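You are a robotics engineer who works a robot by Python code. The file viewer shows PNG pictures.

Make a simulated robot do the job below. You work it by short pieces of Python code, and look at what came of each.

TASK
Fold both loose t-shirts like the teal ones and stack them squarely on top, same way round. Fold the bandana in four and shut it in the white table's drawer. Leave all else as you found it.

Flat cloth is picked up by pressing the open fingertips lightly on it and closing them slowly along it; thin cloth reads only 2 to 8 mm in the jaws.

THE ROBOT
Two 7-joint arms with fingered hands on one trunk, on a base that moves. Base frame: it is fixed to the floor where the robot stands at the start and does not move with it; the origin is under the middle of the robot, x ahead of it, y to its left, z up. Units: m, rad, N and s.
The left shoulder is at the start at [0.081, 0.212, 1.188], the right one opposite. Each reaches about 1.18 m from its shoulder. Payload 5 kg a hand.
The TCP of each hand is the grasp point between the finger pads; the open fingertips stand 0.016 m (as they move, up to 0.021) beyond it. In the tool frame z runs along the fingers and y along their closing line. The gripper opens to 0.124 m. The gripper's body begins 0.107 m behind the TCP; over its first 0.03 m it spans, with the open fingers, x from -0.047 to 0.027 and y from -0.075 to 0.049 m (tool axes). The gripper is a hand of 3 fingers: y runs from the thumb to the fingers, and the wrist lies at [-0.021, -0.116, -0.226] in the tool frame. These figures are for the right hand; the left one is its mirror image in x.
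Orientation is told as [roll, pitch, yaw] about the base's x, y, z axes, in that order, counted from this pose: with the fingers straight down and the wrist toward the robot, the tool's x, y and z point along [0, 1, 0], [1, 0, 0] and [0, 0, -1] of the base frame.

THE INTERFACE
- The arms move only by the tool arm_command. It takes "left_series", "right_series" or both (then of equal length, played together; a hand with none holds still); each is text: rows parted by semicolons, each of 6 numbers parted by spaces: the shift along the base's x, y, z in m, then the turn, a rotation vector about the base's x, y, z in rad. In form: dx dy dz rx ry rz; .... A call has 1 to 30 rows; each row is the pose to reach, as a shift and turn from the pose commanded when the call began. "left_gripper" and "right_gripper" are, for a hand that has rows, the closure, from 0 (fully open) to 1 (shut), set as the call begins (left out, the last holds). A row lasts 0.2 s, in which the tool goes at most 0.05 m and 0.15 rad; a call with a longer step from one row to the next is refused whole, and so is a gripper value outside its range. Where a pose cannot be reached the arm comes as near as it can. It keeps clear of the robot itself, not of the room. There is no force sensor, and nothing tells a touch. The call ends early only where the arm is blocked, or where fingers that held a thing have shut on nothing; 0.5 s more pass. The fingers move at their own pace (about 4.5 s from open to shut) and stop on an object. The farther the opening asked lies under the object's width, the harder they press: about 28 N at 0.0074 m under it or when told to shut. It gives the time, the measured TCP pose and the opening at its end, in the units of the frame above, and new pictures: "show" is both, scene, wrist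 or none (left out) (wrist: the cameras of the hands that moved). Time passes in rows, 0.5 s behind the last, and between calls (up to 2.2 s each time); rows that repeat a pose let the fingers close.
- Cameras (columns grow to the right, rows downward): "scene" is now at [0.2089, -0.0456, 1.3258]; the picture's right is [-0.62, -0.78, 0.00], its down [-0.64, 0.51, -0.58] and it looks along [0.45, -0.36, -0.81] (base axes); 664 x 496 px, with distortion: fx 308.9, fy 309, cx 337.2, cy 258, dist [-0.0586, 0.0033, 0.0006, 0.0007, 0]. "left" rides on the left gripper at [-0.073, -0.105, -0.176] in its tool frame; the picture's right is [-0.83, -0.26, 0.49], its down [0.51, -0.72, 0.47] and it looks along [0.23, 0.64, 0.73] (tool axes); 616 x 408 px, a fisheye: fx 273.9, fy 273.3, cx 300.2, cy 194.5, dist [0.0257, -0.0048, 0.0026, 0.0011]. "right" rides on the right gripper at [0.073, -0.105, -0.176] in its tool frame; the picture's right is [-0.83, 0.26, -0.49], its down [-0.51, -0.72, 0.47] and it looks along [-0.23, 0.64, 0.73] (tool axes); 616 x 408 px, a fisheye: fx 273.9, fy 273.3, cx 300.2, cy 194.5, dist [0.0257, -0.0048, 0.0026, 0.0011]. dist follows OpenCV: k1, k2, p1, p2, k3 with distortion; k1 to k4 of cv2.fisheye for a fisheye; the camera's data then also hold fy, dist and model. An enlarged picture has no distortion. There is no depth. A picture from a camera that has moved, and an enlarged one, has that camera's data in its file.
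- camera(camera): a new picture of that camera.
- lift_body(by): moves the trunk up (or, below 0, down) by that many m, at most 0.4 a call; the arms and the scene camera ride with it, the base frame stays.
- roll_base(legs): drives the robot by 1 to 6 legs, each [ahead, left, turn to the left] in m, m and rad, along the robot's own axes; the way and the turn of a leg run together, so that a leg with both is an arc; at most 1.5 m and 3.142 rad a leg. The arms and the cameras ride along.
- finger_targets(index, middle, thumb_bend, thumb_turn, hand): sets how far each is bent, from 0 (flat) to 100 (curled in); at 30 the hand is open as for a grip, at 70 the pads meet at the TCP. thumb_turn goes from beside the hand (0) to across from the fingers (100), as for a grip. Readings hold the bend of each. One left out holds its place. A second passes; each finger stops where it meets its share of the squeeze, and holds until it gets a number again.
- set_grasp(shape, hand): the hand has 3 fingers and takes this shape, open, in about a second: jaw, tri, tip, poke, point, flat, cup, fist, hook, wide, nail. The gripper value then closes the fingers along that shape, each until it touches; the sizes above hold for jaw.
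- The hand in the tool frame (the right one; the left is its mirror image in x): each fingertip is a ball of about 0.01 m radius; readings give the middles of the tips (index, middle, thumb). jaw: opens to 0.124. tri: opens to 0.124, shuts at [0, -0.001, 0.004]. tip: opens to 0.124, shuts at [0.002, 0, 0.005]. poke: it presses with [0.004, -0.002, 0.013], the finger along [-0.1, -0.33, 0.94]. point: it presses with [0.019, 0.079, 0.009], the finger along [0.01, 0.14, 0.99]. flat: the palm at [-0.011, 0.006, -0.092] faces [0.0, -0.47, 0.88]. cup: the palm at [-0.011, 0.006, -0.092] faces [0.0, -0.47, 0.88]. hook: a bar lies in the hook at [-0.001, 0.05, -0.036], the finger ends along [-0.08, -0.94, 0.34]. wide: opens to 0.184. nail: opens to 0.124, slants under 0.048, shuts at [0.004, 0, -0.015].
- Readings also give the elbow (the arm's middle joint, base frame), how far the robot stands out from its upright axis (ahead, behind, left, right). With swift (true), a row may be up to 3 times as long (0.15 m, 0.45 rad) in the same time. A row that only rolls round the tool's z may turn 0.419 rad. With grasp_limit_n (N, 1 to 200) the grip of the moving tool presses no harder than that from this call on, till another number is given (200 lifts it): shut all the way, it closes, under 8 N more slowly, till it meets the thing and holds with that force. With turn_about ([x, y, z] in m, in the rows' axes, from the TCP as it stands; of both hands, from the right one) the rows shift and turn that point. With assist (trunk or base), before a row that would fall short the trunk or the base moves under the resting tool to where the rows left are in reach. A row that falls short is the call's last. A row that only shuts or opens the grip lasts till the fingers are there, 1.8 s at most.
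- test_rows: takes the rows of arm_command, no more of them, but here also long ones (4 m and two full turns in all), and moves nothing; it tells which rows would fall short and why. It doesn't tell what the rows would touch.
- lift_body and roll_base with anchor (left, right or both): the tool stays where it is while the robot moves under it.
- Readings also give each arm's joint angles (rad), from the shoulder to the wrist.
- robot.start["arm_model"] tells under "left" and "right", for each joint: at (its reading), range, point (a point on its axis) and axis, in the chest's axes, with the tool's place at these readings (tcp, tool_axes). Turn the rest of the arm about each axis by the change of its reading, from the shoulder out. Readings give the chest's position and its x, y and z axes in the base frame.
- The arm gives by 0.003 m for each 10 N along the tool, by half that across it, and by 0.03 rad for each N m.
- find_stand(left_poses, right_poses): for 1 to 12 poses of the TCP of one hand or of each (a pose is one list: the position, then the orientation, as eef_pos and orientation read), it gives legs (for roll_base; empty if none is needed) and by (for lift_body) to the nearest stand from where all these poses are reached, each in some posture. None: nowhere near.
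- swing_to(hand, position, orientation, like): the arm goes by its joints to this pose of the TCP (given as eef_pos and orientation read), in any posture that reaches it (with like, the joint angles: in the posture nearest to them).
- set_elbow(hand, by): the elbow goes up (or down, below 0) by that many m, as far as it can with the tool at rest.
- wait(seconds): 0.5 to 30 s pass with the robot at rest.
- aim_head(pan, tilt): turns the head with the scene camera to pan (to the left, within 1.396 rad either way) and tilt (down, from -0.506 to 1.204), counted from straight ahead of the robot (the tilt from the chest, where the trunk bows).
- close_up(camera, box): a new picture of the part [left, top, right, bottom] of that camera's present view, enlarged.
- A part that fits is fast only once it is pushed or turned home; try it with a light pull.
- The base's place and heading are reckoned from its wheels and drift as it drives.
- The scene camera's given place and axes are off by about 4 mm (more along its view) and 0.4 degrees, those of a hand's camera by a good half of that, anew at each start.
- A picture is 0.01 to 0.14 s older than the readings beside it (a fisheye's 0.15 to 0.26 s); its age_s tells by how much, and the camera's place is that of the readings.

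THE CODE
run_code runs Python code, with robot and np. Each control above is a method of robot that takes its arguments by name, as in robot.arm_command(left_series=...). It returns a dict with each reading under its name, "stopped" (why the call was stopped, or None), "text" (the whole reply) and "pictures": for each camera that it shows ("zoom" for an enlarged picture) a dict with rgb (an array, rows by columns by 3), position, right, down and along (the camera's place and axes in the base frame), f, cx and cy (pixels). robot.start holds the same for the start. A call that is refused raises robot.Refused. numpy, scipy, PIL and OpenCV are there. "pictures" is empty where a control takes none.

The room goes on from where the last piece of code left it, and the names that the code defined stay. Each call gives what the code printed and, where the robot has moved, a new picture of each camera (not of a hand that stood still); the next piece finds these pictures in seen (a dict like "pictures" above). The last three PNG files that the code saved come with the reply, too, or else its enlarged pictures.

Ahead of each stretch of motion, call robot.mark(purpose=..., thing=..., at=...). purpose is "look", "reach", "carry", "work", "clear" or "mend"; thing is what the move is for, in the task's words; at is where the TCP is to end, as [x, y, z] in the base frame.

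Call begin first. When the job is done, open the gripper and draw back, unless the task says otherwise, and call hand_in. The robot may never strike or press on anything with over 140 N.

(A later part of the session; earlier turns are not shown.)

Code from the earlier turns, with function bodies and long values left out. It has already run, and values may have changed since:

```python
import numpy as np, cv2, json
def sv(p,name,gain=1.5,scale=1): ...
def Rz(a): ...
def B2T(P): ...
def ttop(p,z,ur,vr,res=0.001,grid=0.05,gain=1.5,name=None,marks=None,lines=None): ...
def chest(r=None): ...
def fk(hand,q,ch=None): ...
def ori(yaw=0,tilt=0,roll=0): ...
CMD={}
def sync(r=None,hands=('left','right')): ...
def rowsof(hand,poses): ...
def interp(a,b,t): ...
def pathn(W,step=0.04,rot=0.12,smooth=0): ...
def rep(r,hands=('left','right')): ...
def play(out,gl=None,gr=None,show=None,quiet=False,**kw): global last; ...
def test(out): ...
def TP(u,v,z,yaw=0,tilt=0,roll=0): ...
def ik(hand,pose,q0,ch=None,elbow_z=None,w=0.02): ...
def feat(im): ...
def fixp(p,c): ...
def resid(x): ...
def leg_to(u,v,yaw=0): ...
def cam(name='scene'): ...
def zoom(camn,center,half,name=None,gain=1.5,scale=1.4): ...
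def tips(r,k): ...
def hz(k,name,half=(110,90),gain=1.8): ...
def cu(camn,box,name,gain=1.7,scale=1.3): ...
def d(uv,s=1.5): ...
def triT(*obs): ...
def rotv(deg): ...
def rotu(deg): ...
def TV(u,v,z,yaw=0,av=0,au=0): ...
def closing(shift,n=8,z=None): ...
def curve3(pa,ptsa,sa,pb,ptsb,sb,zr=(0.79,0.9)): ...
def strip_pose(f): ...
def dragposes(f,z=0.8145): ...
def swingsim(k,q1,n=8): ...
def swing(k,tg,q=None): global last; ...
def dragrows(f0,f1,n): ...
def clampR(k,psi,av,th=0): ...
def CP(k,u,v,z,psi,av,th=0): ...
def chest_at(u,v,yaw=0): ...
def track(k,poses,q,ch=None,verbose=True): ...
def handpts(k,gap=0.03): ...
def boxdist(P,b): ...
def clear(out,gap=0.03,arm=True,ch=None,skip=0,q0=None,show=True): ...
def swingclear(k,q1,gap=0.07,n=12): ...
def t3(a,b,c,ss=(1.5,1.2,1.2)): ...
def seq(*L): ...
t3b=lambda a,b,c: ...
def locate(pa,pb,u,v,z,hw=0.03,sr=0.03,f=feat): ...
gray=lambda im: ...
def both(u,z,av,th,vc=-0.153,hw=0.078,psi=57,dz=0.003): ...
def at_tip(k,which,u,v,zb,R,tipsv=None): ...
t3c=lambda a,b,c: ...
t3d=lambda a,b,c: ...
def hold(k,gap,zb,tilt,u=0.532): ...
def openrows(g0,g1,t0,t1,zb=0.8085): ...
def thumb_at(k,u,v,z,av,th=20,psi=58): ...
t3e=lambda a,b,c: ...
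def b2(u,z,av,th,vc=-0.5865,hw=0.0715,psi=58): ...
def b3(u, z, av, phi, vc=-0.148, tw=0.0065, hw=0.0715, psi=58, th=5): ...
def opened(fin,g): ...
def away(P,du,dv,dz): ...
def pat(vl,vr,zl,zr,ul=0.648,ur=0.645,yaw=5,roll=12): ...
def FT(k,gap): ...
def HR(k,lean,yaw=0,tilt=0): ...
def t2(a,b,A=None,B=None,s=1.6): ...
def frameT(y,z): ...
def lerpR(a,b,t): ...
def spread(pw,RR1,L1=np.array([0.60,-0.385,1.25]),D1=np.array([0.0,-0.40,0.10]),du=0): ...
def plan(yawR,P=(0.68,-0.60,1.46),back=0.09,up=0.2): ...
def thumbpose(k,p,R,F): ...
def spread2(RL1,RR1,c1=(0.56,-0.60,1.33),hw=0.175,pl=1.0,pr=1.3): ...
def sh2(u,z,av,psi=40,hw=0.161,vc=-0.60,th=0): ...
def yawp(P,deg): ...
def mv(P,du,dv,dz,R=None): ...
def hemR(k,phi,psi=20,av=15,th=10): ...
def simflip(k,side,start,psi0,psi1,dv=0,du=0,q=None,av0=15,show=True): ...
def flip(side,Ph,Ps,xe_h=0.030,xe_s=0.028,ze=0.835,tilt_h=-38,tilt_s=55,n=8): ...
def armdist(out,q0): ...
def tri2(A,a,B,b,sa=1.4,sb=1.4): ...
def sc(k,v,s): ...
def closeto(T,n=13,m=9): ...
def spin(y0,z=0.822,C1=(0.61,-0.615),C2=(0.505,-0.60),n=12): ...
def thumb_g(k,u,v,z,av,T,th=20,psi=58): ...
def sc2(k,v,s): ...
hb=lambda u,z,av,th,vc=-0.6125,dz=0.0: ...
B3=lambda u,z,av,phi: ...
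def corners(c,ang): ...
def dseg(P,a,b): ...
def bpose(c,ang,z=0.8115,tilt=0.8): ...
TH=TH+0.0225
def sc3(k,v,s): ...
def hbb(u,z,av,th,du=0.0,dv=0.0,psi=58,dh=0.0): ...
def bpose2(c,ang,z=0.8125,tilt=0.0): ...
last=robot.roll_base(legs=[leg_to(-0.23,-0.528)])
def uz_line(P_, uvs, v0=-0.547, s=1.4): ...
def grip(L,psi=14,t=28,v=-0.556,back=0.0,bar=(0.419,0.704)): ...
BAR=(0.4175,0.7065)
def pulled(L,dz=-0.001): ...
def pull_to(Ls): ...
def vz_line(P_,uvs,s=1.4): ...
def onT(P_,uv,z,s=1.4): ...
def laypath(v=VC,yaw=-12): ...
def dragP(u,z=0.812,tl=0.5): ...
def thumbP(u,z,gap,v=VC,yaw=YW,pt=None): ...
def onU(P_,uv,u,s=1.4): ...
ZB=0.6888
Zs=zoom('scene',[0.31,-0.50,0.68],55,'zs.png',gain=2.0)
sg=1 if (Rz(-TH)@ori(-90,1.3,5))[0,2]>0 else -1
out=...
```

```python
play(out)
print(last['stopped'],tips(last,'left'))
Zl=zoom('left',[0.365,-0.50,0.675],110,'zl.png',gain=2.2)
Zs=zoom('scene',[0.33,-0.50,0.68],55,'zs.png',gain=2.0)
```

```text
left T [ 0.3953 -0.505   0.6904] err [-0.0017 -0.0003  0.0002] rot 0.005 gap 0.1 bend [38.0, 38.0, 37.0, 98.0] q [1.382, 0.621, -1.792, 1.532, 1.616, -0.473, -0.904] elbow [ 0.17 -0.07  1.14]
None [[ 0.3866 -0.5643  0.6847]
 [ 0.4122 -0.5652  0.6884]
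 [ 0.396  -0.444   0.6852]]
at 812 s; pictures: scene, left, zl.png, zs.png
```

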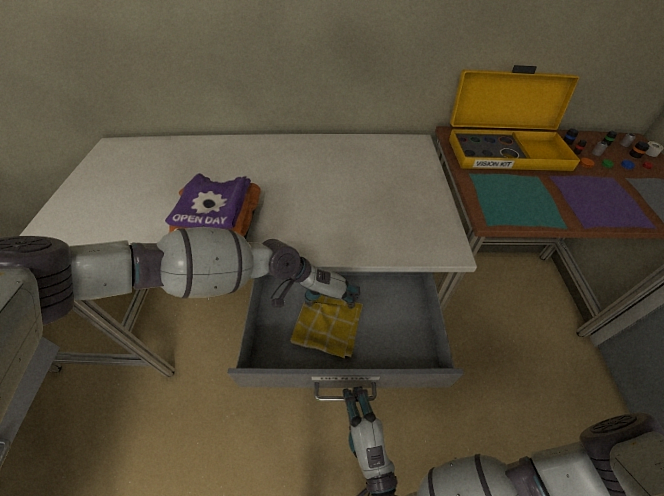

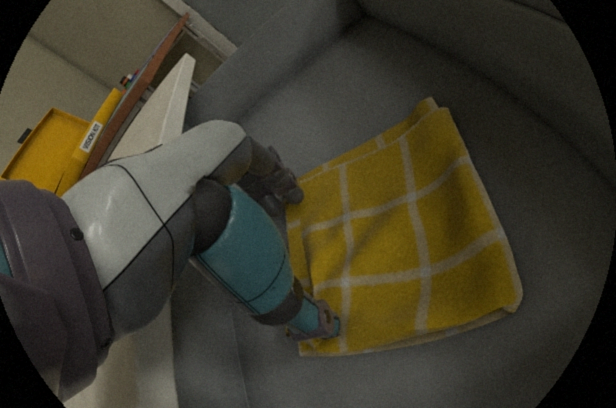

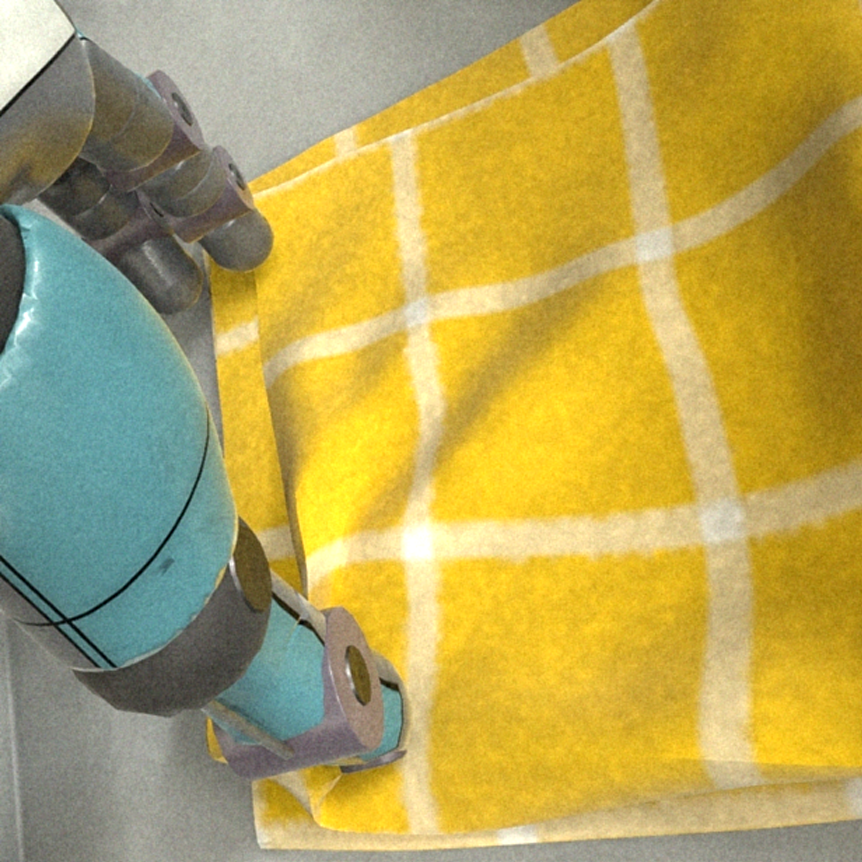

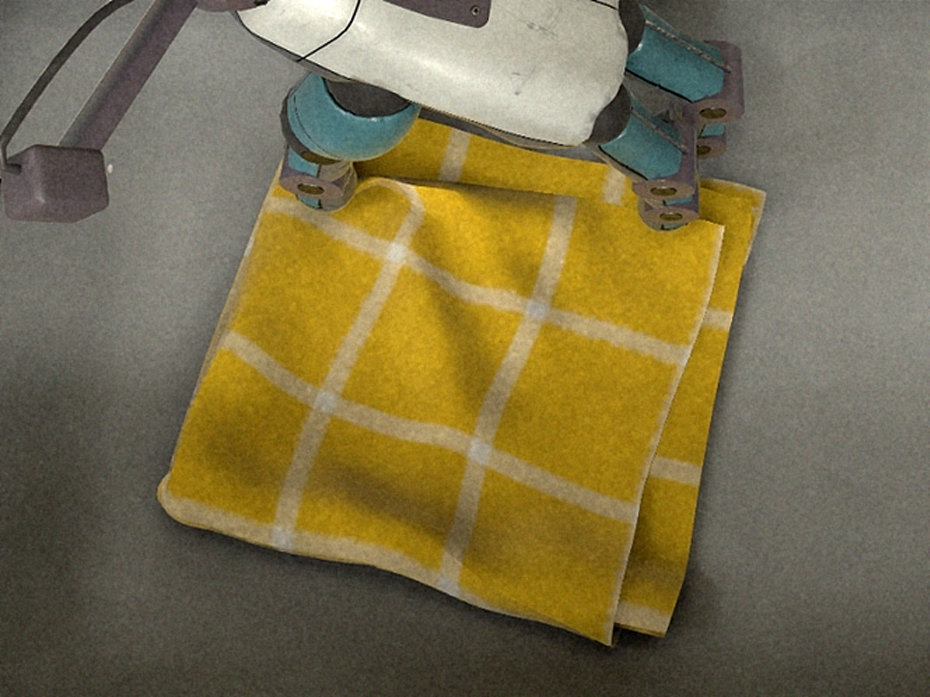

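```python
W=[TP(0.397,-0.505,0.703,-90,1.3,8),TP(0.394,-0.503,0.725,-90,1.3,8),TP(0.365,-0.48,0.775,-88,1,6),TP(0.345,-0.45,0.81,-85,0,3)]
out=pathn({'left':W},step=0.025)
clear(out,gap=0.1)
r=test(out)
if 'every row' in r['text']:
    robot.mark(purpose='clear',thing='the folded bandana',at=[float(x) for x in W[-1][0]])
    play(out)
Zl=zoom('left',[0.33,-0.50,0.675],80,'zl.png',gain=2.2)
Zs=zoom('scene',[0.33,-0.50,0.68],55,'zs.png',gain=2.0)
```

```text
left clear {'table': (0.018, 0, 6), 'dfloor': (0.017, 0, 2)} ik worst 0.0 q end [ 1.54  0.84 -1.81  1.86  1.52 -0.58 -0.59]
8 rows: every row is in reach
left fingertips at the last pose, as now bent (base frame): [[0.402, -0.461, 0.805], [0.427, -0.455, 0.807], [0.38, -0.342, 0.807]]
left T [ 0.3435 -0.4499  0.811 ] err [-0.0015 -0.0002  0.001 ] rot 0.006 gap 0.1 bend [38.0, 38.0, 37.0, 98.0] q [1.552, 0.838, -1.824, 1.864, 1.518, -0.574, -0.585] elbow [0.14 0.02 1.22]
at 814 s; pictures: scene, left, zl.png, zs.png
```

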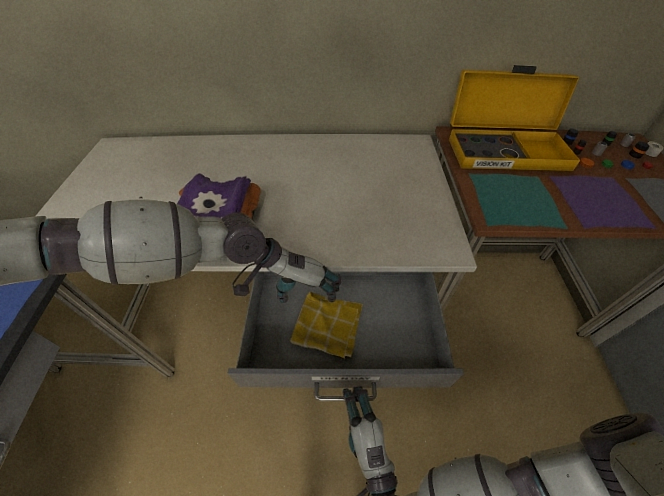

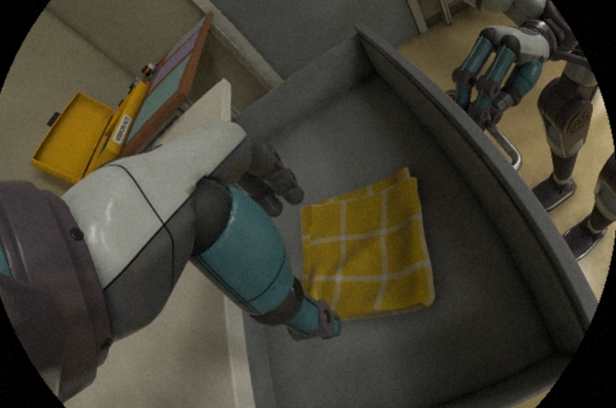

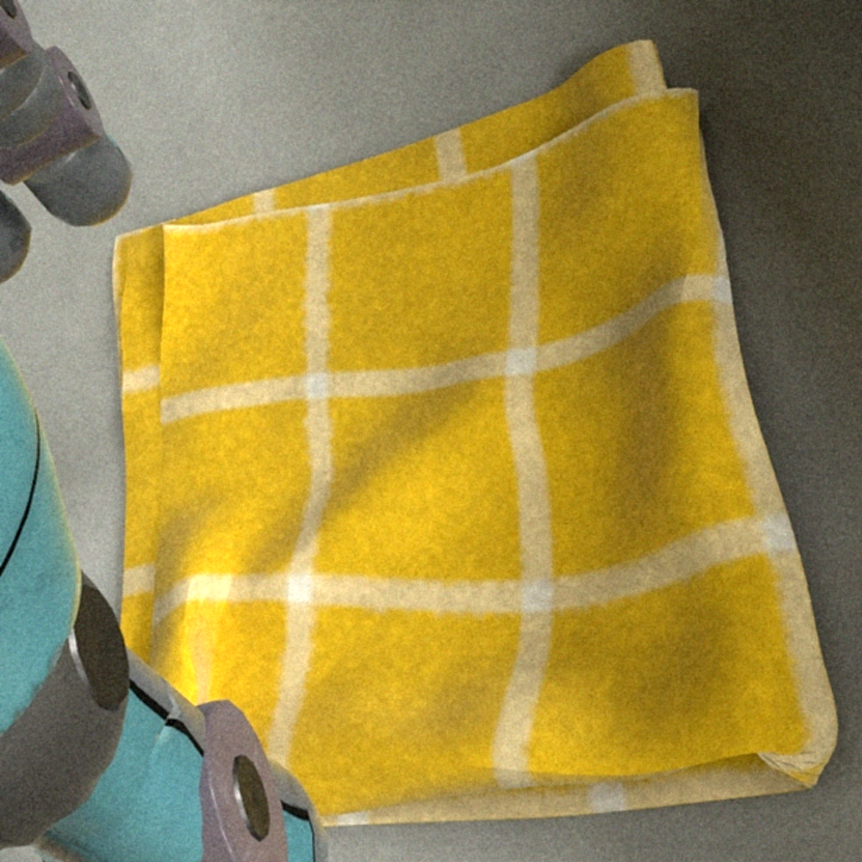

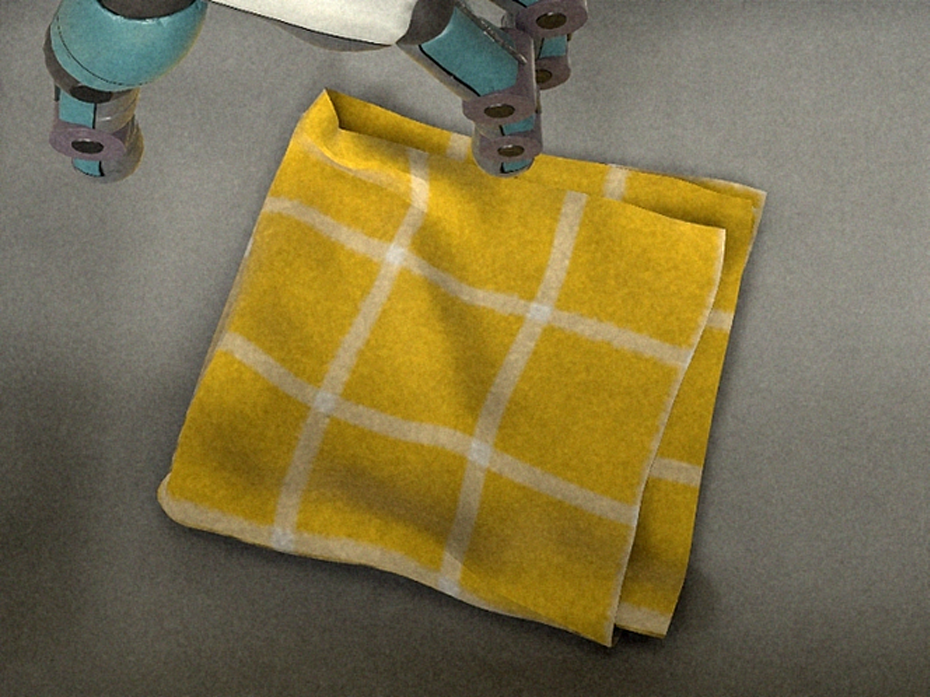

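```python
Zs2=zoom('scene',[0.40,-0.46,0.675],20,'zs.png',gain=2.0)
p=cam('scene')
ttop(p,0.672,(0.15,0.52),(-0.70,-0.30),res=0.0005,name='t.png',gain=2.0)
for uv in [(326,90),(160,495),(612,646),(666,636),(725,230),(767,191),(755,200)]: print(uv,onT(Zs,uv,0.672))
```

```text
(326, 90) [ 0.4379 -0.4442  0.672 ]
(160, 495) [ 0.2802 -0.3979  0.672 ]
(612, 646) [ 0.2298 -0.5476  0.672 ]
(666, 636) [ 0.2331 -0.565   0.672 ]
(725, 230) [ 0.3798 -0.5897  0.672 ]
(767, 191) [ 0.3957 -0.6054  0.672 ]
(755, 200) [ 0.392  -0.6009  0.672 ]
at 814 s; pictures: zs.png, t.png
```

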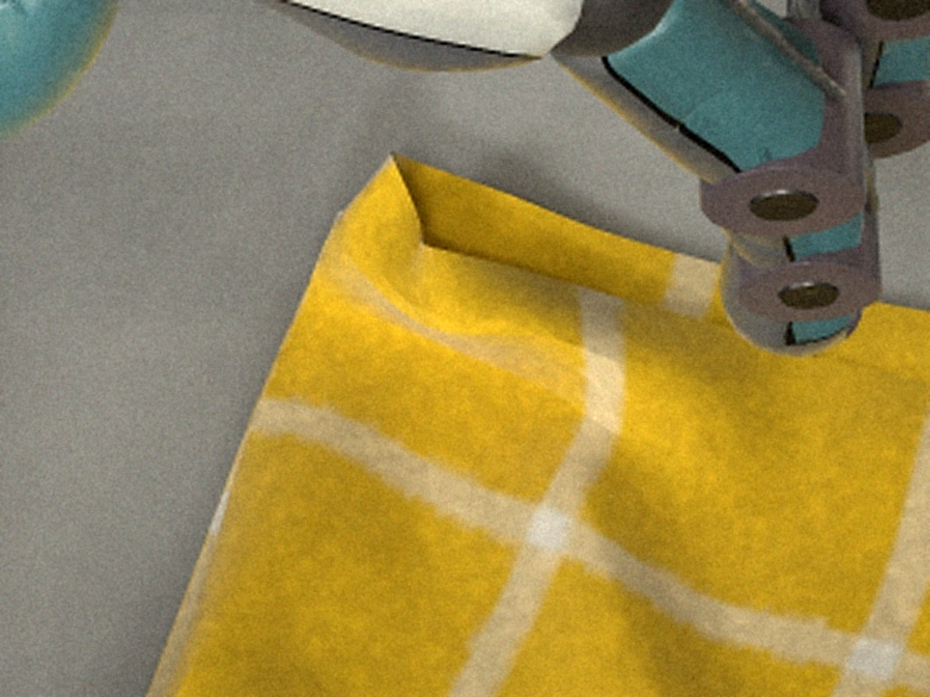

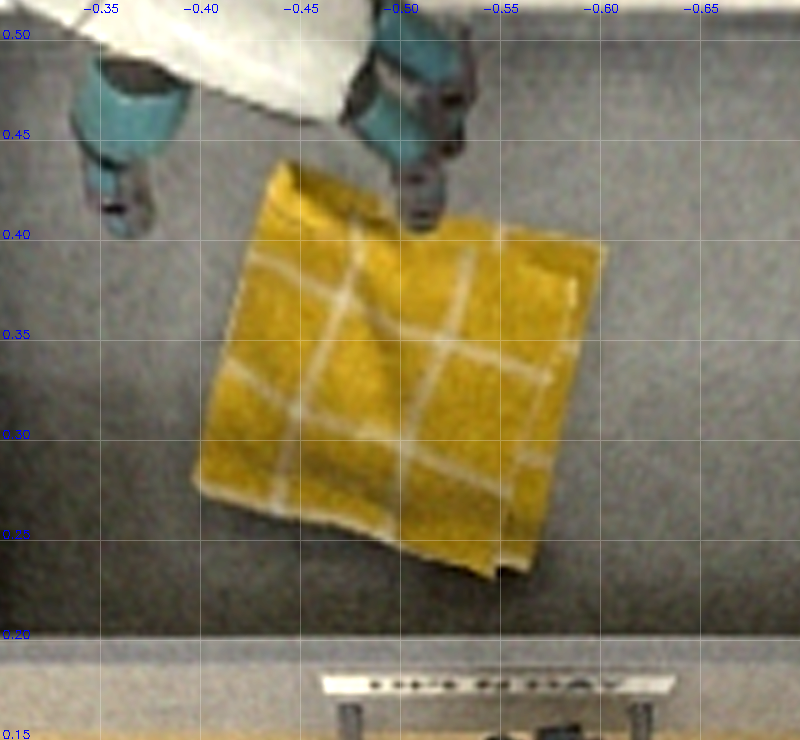

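```python
Lr=[0.302,0.300,0.294,0.283,0.266,0.243,0.216,0.186,0.156,0.126,0.098,0.073,0.052,0.036,0.024,0.016]
WL=[TP(0.33,-0.42,0.85,-78,4),TP(0.28,-0.31,0.875,-55,18),TP(0.235,-0.19,0.86,-30,32)]
ol=pathn({'left':WL},step=0.028,rot=0.11)['left']
print(len(ol),len(Lr))
n=max(len(ol),len(Lr))
ol=ol+[ol[-1]]*(n-len(ol)); orr=[pulled(L) for L in Lr]; orr=orr+[orr[-1]]*(n-len(orr))
out={'left':ol,'right':orr}
clear({'left':ol},gap=0.124)
armdist(out,{k:np.array(last[k+'_joint angles']) for k in ('left','right')})
r=test(out)
```

```text
12 16
left clear {} ik worst 0.0003 q end [-0.5   1.12  0.12  2.18  0.48 -0.01  0.38]
arm distance (0.218, 0)
16 rows: every row is in reach
left fingertips at the last pose, as now bent (base frame): [[0.289, -0.191, 0.888], [0.299, -0.168, 0.888], [0.196, -0.147, 0.825]]
right fingertips at the last pose, as now bent (base frame): [[0.482, -0.484, 0.712], [0.486, -0.507, 0.704], [0.474, -0.494, 0.697]]
at 814 s; pictures: scene
```

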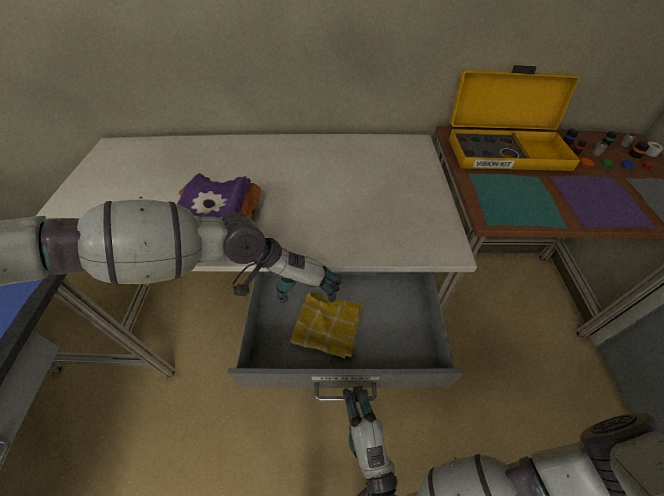

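```python
WL=[TP(0.33,-0.42,0.85,-80,3),TP(0.30,-0.34,0.885,-70,8),TP(0.275,-0.27,0.895,-62,12)]
ol=pathn({'left':WL},step=0.025,rot=0.11)['left']
n=len(Lr); ol=ol+[ol[-1]]*(n-len(ol))
out={'left':ol,'right':[pulled(L) for L in Lr]}
clear({'left':ol},gap=0.124)
r=test(out)
if 'every row' in r['text']:
    robot.mark(purpose='work',thing="the white table's drawer",at=[float(x) for x in pulled(0.0)[0]])
    play(out,gl=0.0)
    print(last['stopped'])
Zs=zoom('scene',[0.42,-0.55,0.704],120,'zs.png')
Zr=zoom('right',[0.42,-0.50,0.72],110,'zr.png')
```

```text
left clear {} ik worst 0.0 q end [ 1.51  1.39 -1.76  2.12  1.78 -0.37 -0.72]
16 rows: every row is in reach
left fingertips at the last pose, as now bent (base frame): [[0.325, -0.288, 0.903], [0.345, -0.273, 0.903], [0.26, -0.189, 0.879]]
right fingertips at the last pose, as now bent (base frame): [[0.482, -0.484, 0.712], [0.486, -0.507, 0.704], [0.474, -0.494, 0.697]]
left T [ 0.2734 -0.2695  0.8955] err [-0.0017  0.0002  0.0005] rot 0.003 gap 0.116 bend [30.0, 30.0, 34.0, 97.0] q [1.504, 1.393, -1.763, 2.124, 1.784, -0.368, -0.724] elbow [-0.08  0.15  1.28]
right T [ 0.4    -0.5553  0.6988] err [-0.0078 -0.0004 -0.0034] rot 0.005 gap 0.0016 bend [71.0, 73.0, 71.0, 100.0] q [0.956, 0.531, -1.829, 1.461, 1.857, 1.37, -0.719] elbow [ 0.07 -0.95  0.99]
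None
at 820 s; pictures: scene, right, left, zs.png, zr.png
```

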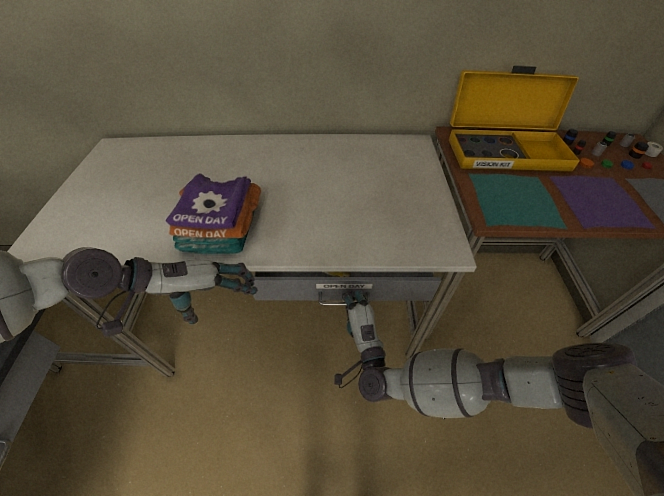

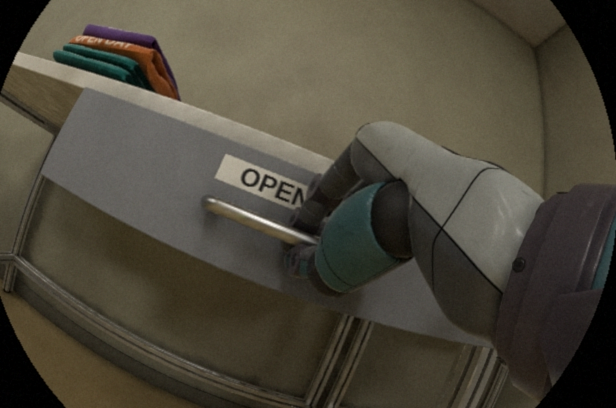

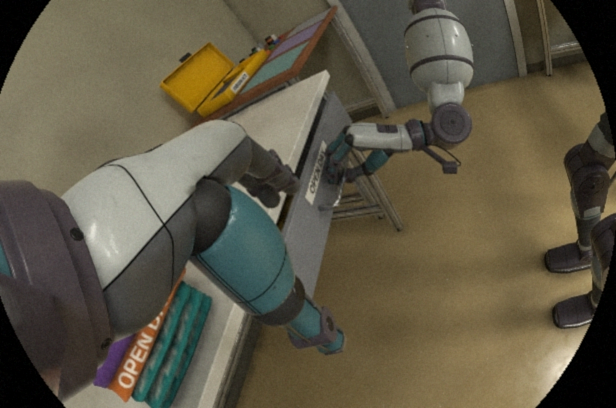

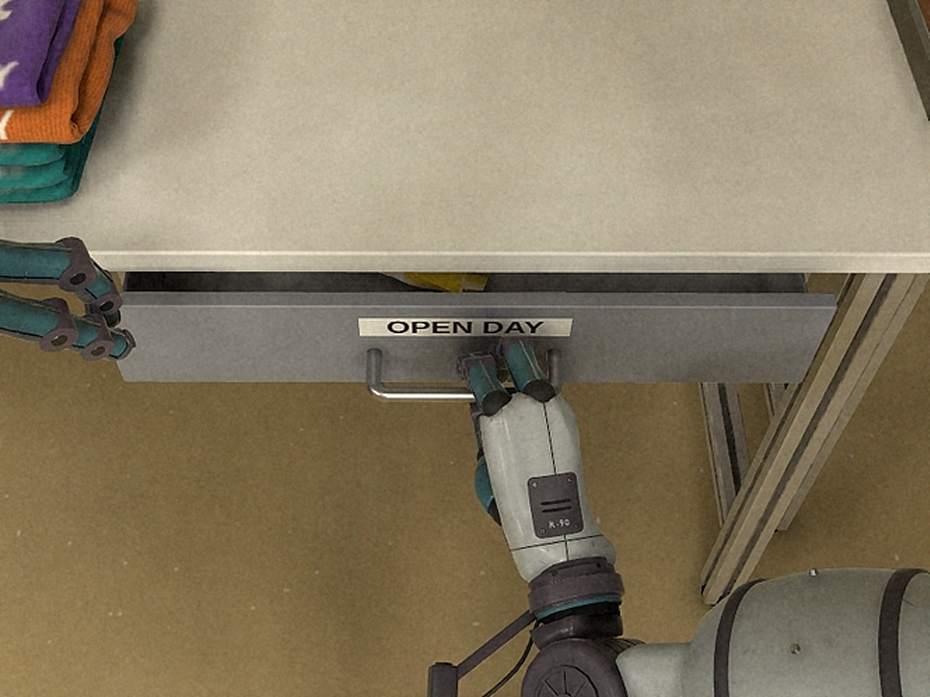

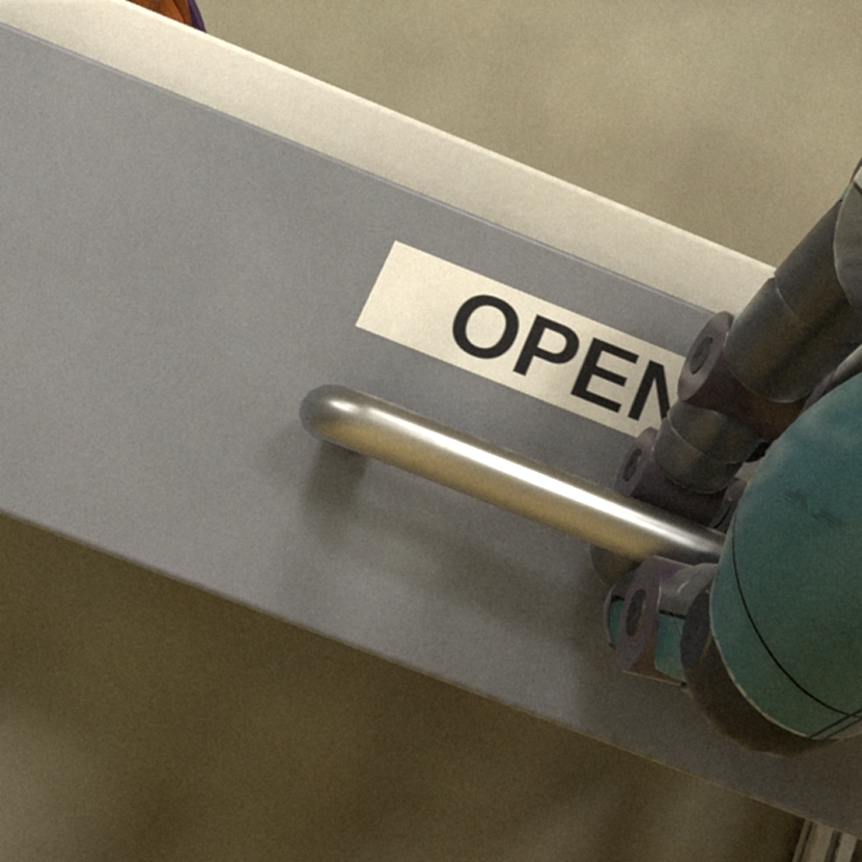

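```python
def push_to(Ls):
    play({'right':[pulled(L,dz=-0.002) for L in Ls]},quiet=True)
    T=B2T(np.array(last['right_eef_pos'])); e=T-B2T(CMD['right'][0])
    print(Ls[-1],T,e,last['right_finger_gap'],last['stopped'])
    return e[0]
e=push_to([0.008,0.0,-0.008,-0.015,-0.021,-0.026])
Zs=zoom('scene',[0.42,-0.55,0.704],55,'zs.png')
Zr=zoom('right',[0.42,-0.50,0.72],110,'zr.png')
```

```text
-0.026 [ 0.4399 -0.5552  0.6982] [-0.0098  0.001  -0.003 ] 0.0016 None
at 825 s; pictures: scene, right, zs.png, zr.png
```

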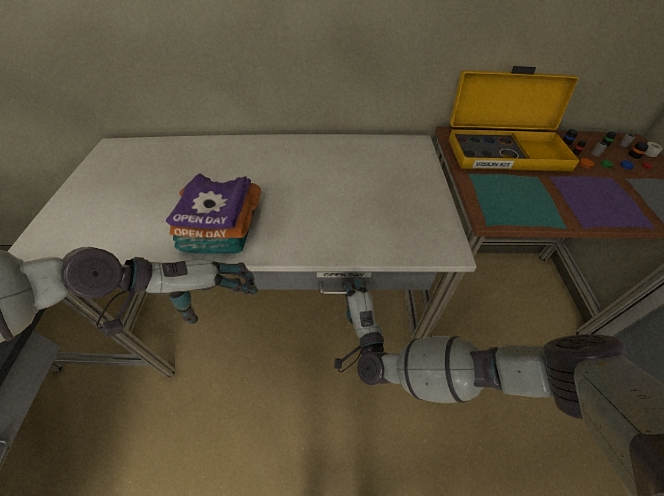

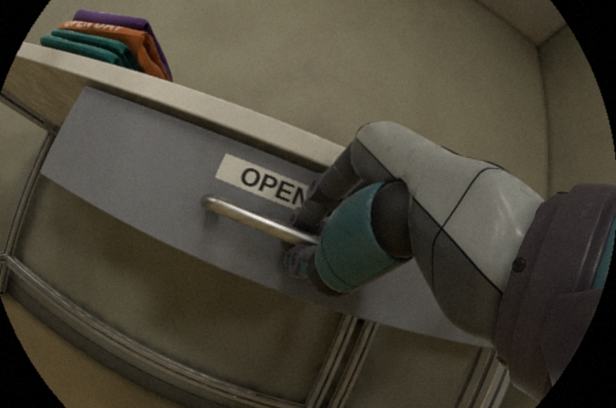

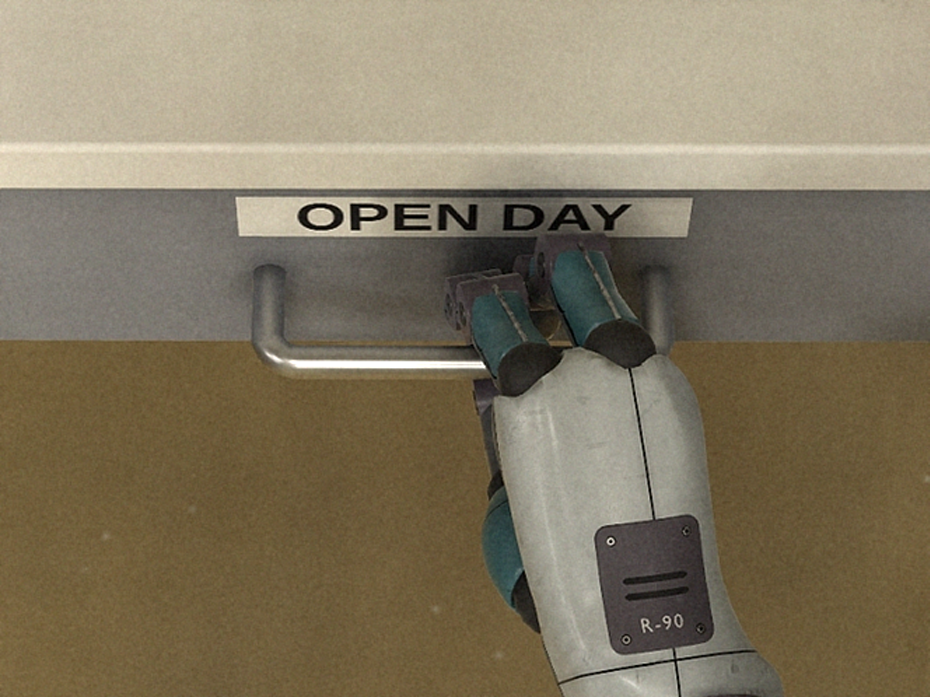

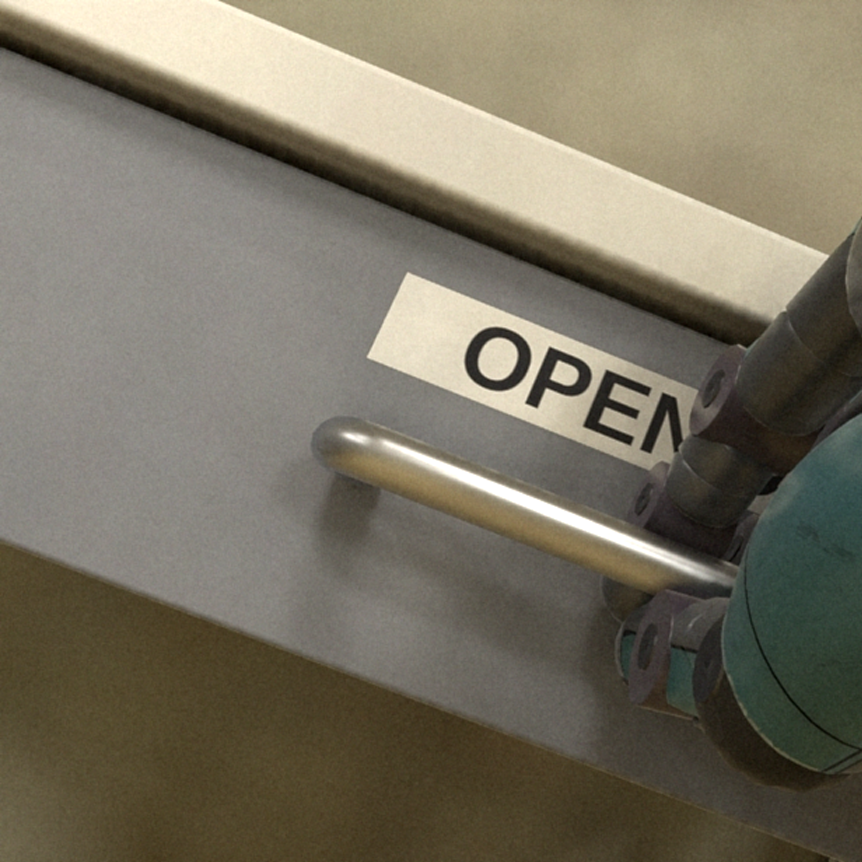

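```python
rows=[pulled(L,dz=dz) for L,dz in ((-0.017,-0.003),(-0.013,-0.003),(-0.009,-0.002),(-0.005,-0.001),(0.0,0.0))]
rows+=[grip(L,back=b,bar=BAR) for L,b in ((0,0.010),(0,0.024),(0.002,0.044),(0.012,0.064),(0.032,0.078),(0.058,0.086),(0.082,0.092),(0.10,0.096),(0.11,0.098))]
out={'right':rows}
for P in rows: print(np.round(B2T(P[0]),4))
r=test(out)
if 'every row' in r['text']:
    robot.mark(purpose='clear',thing="the white table's drawer",at=[float(x) for x in rows[-1][0]])
    play(out,gr=0.0)
    print(last['stopped'],last['right_finger_gap'],last['left_finger_gap'])
Zs=zoom('scene',[0.42,-0.55,0.704],55,'zs.png')
Zst=zoom('scene',[0.61,-0.16,0.88],62,'zst.png')
p=cam('scene'); sv(p,'s.png',1.3,1.5)
```

```text
[ 0.4407 -0.5562  0.7002]
[ 0.4367 -0.5562  0.7002]
[ 0.4327 -0.5562  0.7012]
[ 0.4287 -0.5562  0.7022]
[ 0.4237 -0.5562  0.7032]
[ 0.416  -0.5584  0.7073]
[ 0.404  -0.5618  0.7137]
[ 0.3849 -0.5666  0.7228]
[ 0.3577 -0.5715  0.7319]
[ 0.3257 -0.5749  0.7383]
[ 0.2929 -0.5768  0.7419]
[ 0.2637 -0.5783  0.7447]
[ 0.2423 -0.5792  0.7465]
[ 0.2306 -0.5797  0.7474]
14 rows: every row is in reach
right fingertips at the last pose, as now bent (base frame): [[0.307, -0.539, 0.753], [0.311, -0.562, 0.747], [0.303, -0.549, 0.742]]
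right T [ 0.2296 -0.5797  0.7471] err [-0.001  -0.0002 -0.0003] rot 0.002 gap 0.1176 bend [32.0, 30.0, 33.0, 97.0] q [0.848, 0.696, -1.918, 1.829, 1.737, 1.559, -0.916] elbow [ 0.   -1.02  1.  ]
None 0.1176 0.116
at 832 s; pictures: scene, right, zs.png, zst.png, s.png
```

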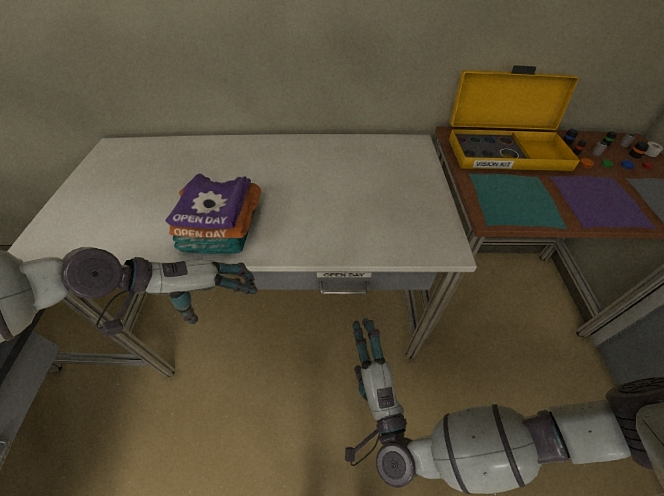

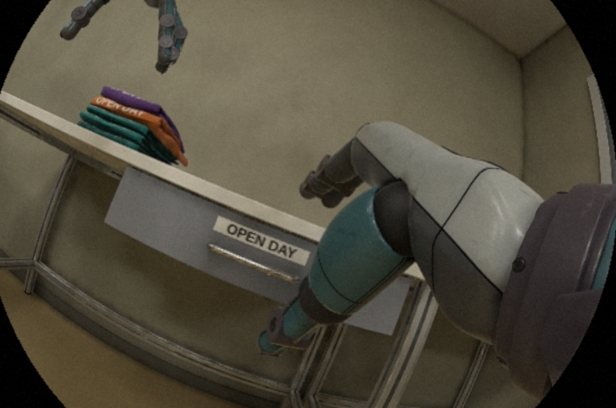

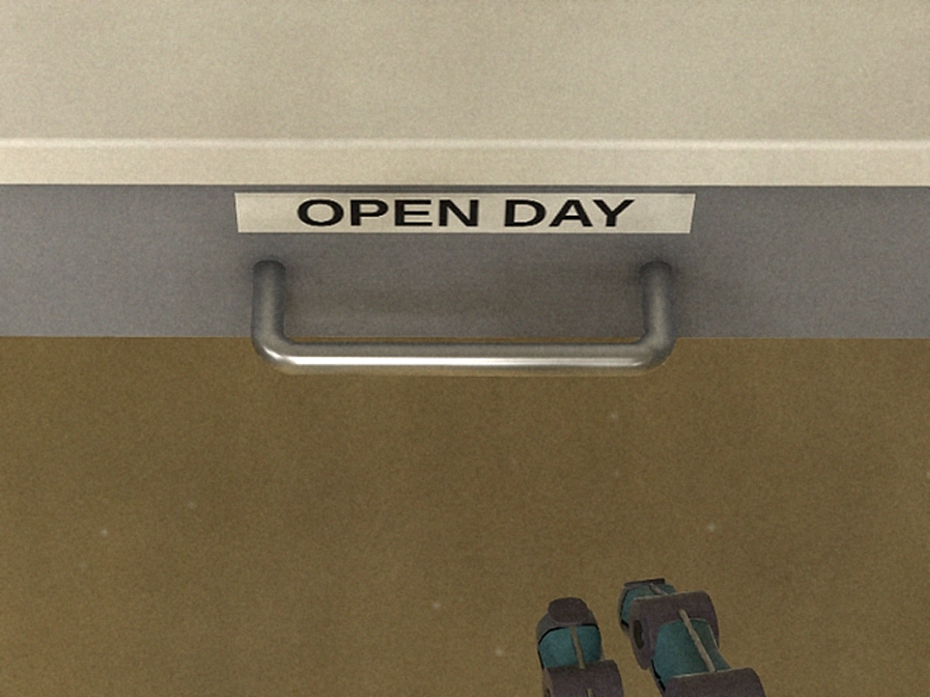

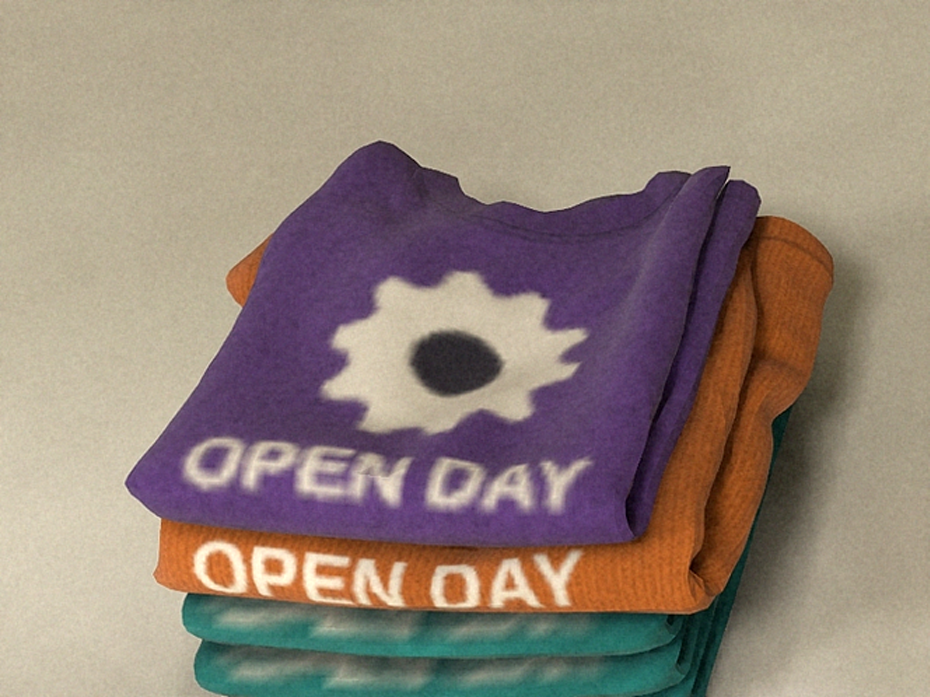

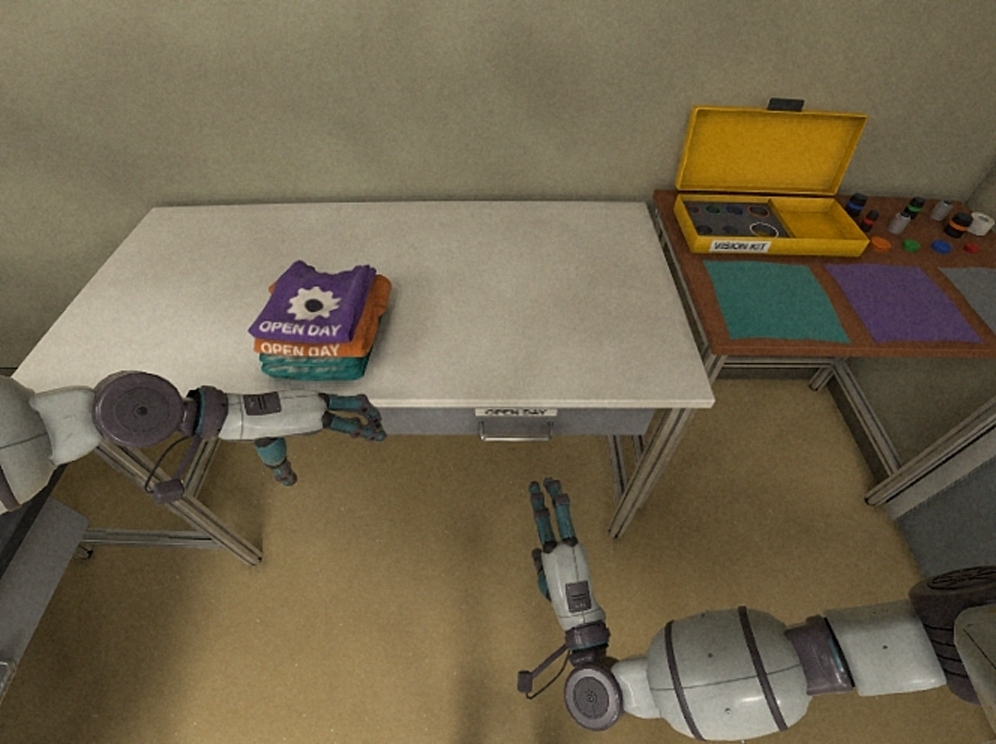

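```python
Za=zoom('left',[0.56,-0.16,0.86],80,'za.png',gain=1.6)
Zb=zoom('right',[0.56,-0.17,0.86],70,'zb.png',gain=1.6)
p=cam('scene')
ttop(p,0.905,(0.38,0.85),(-0.40,0.08),res=0.0006,name='t.png')
```

```text
at 835 s; pictures: za.png, zb.png, t.png
```

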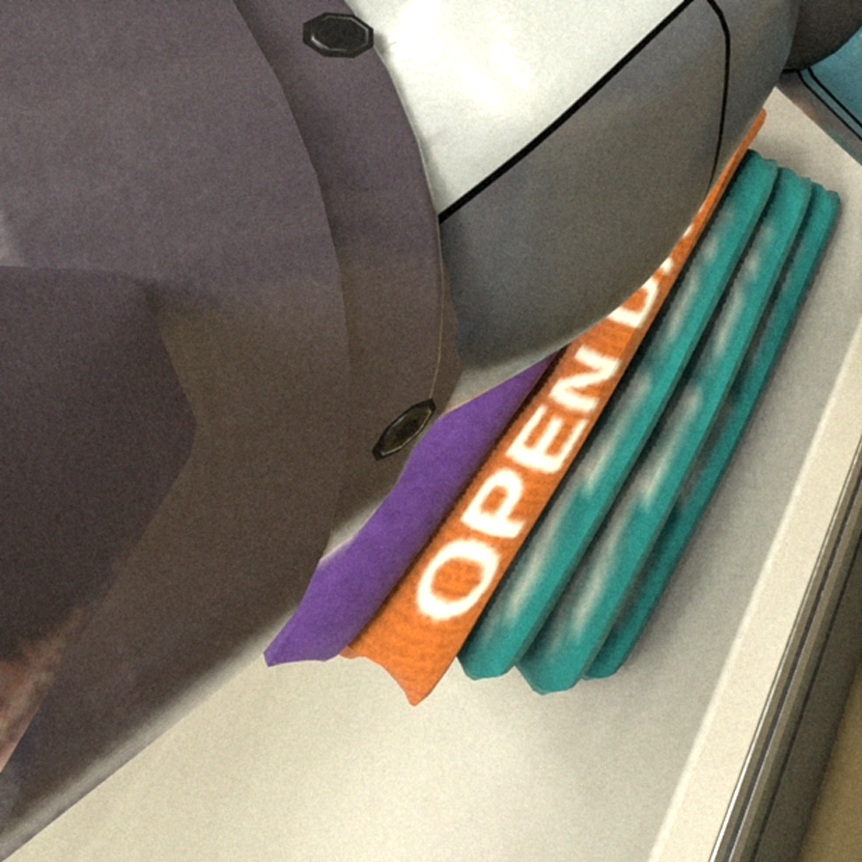

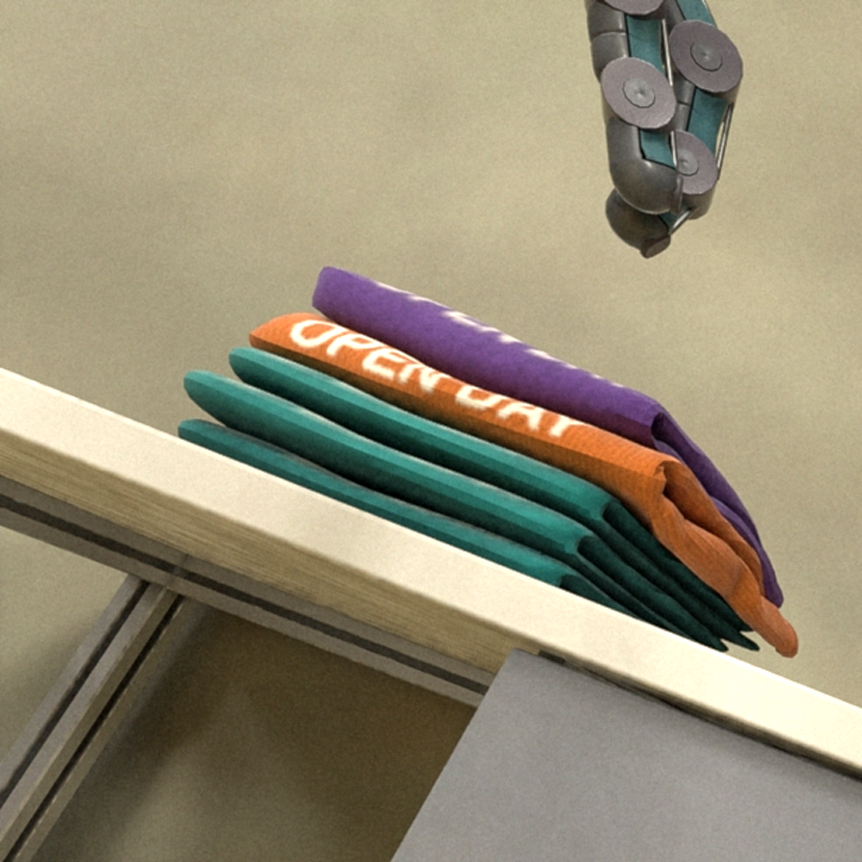

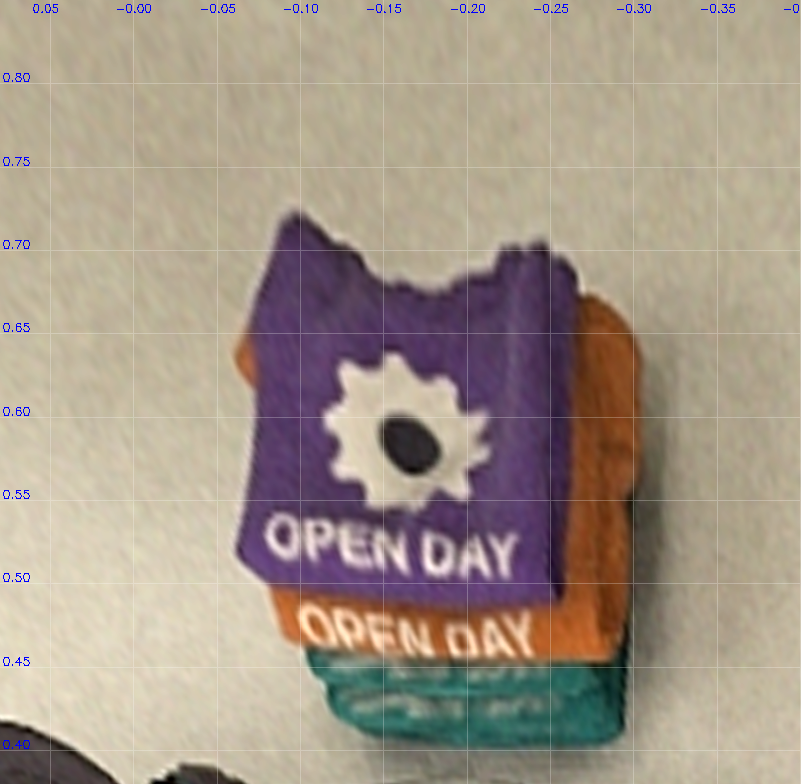

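Request:
hand_in()

```text
Handed in.
```

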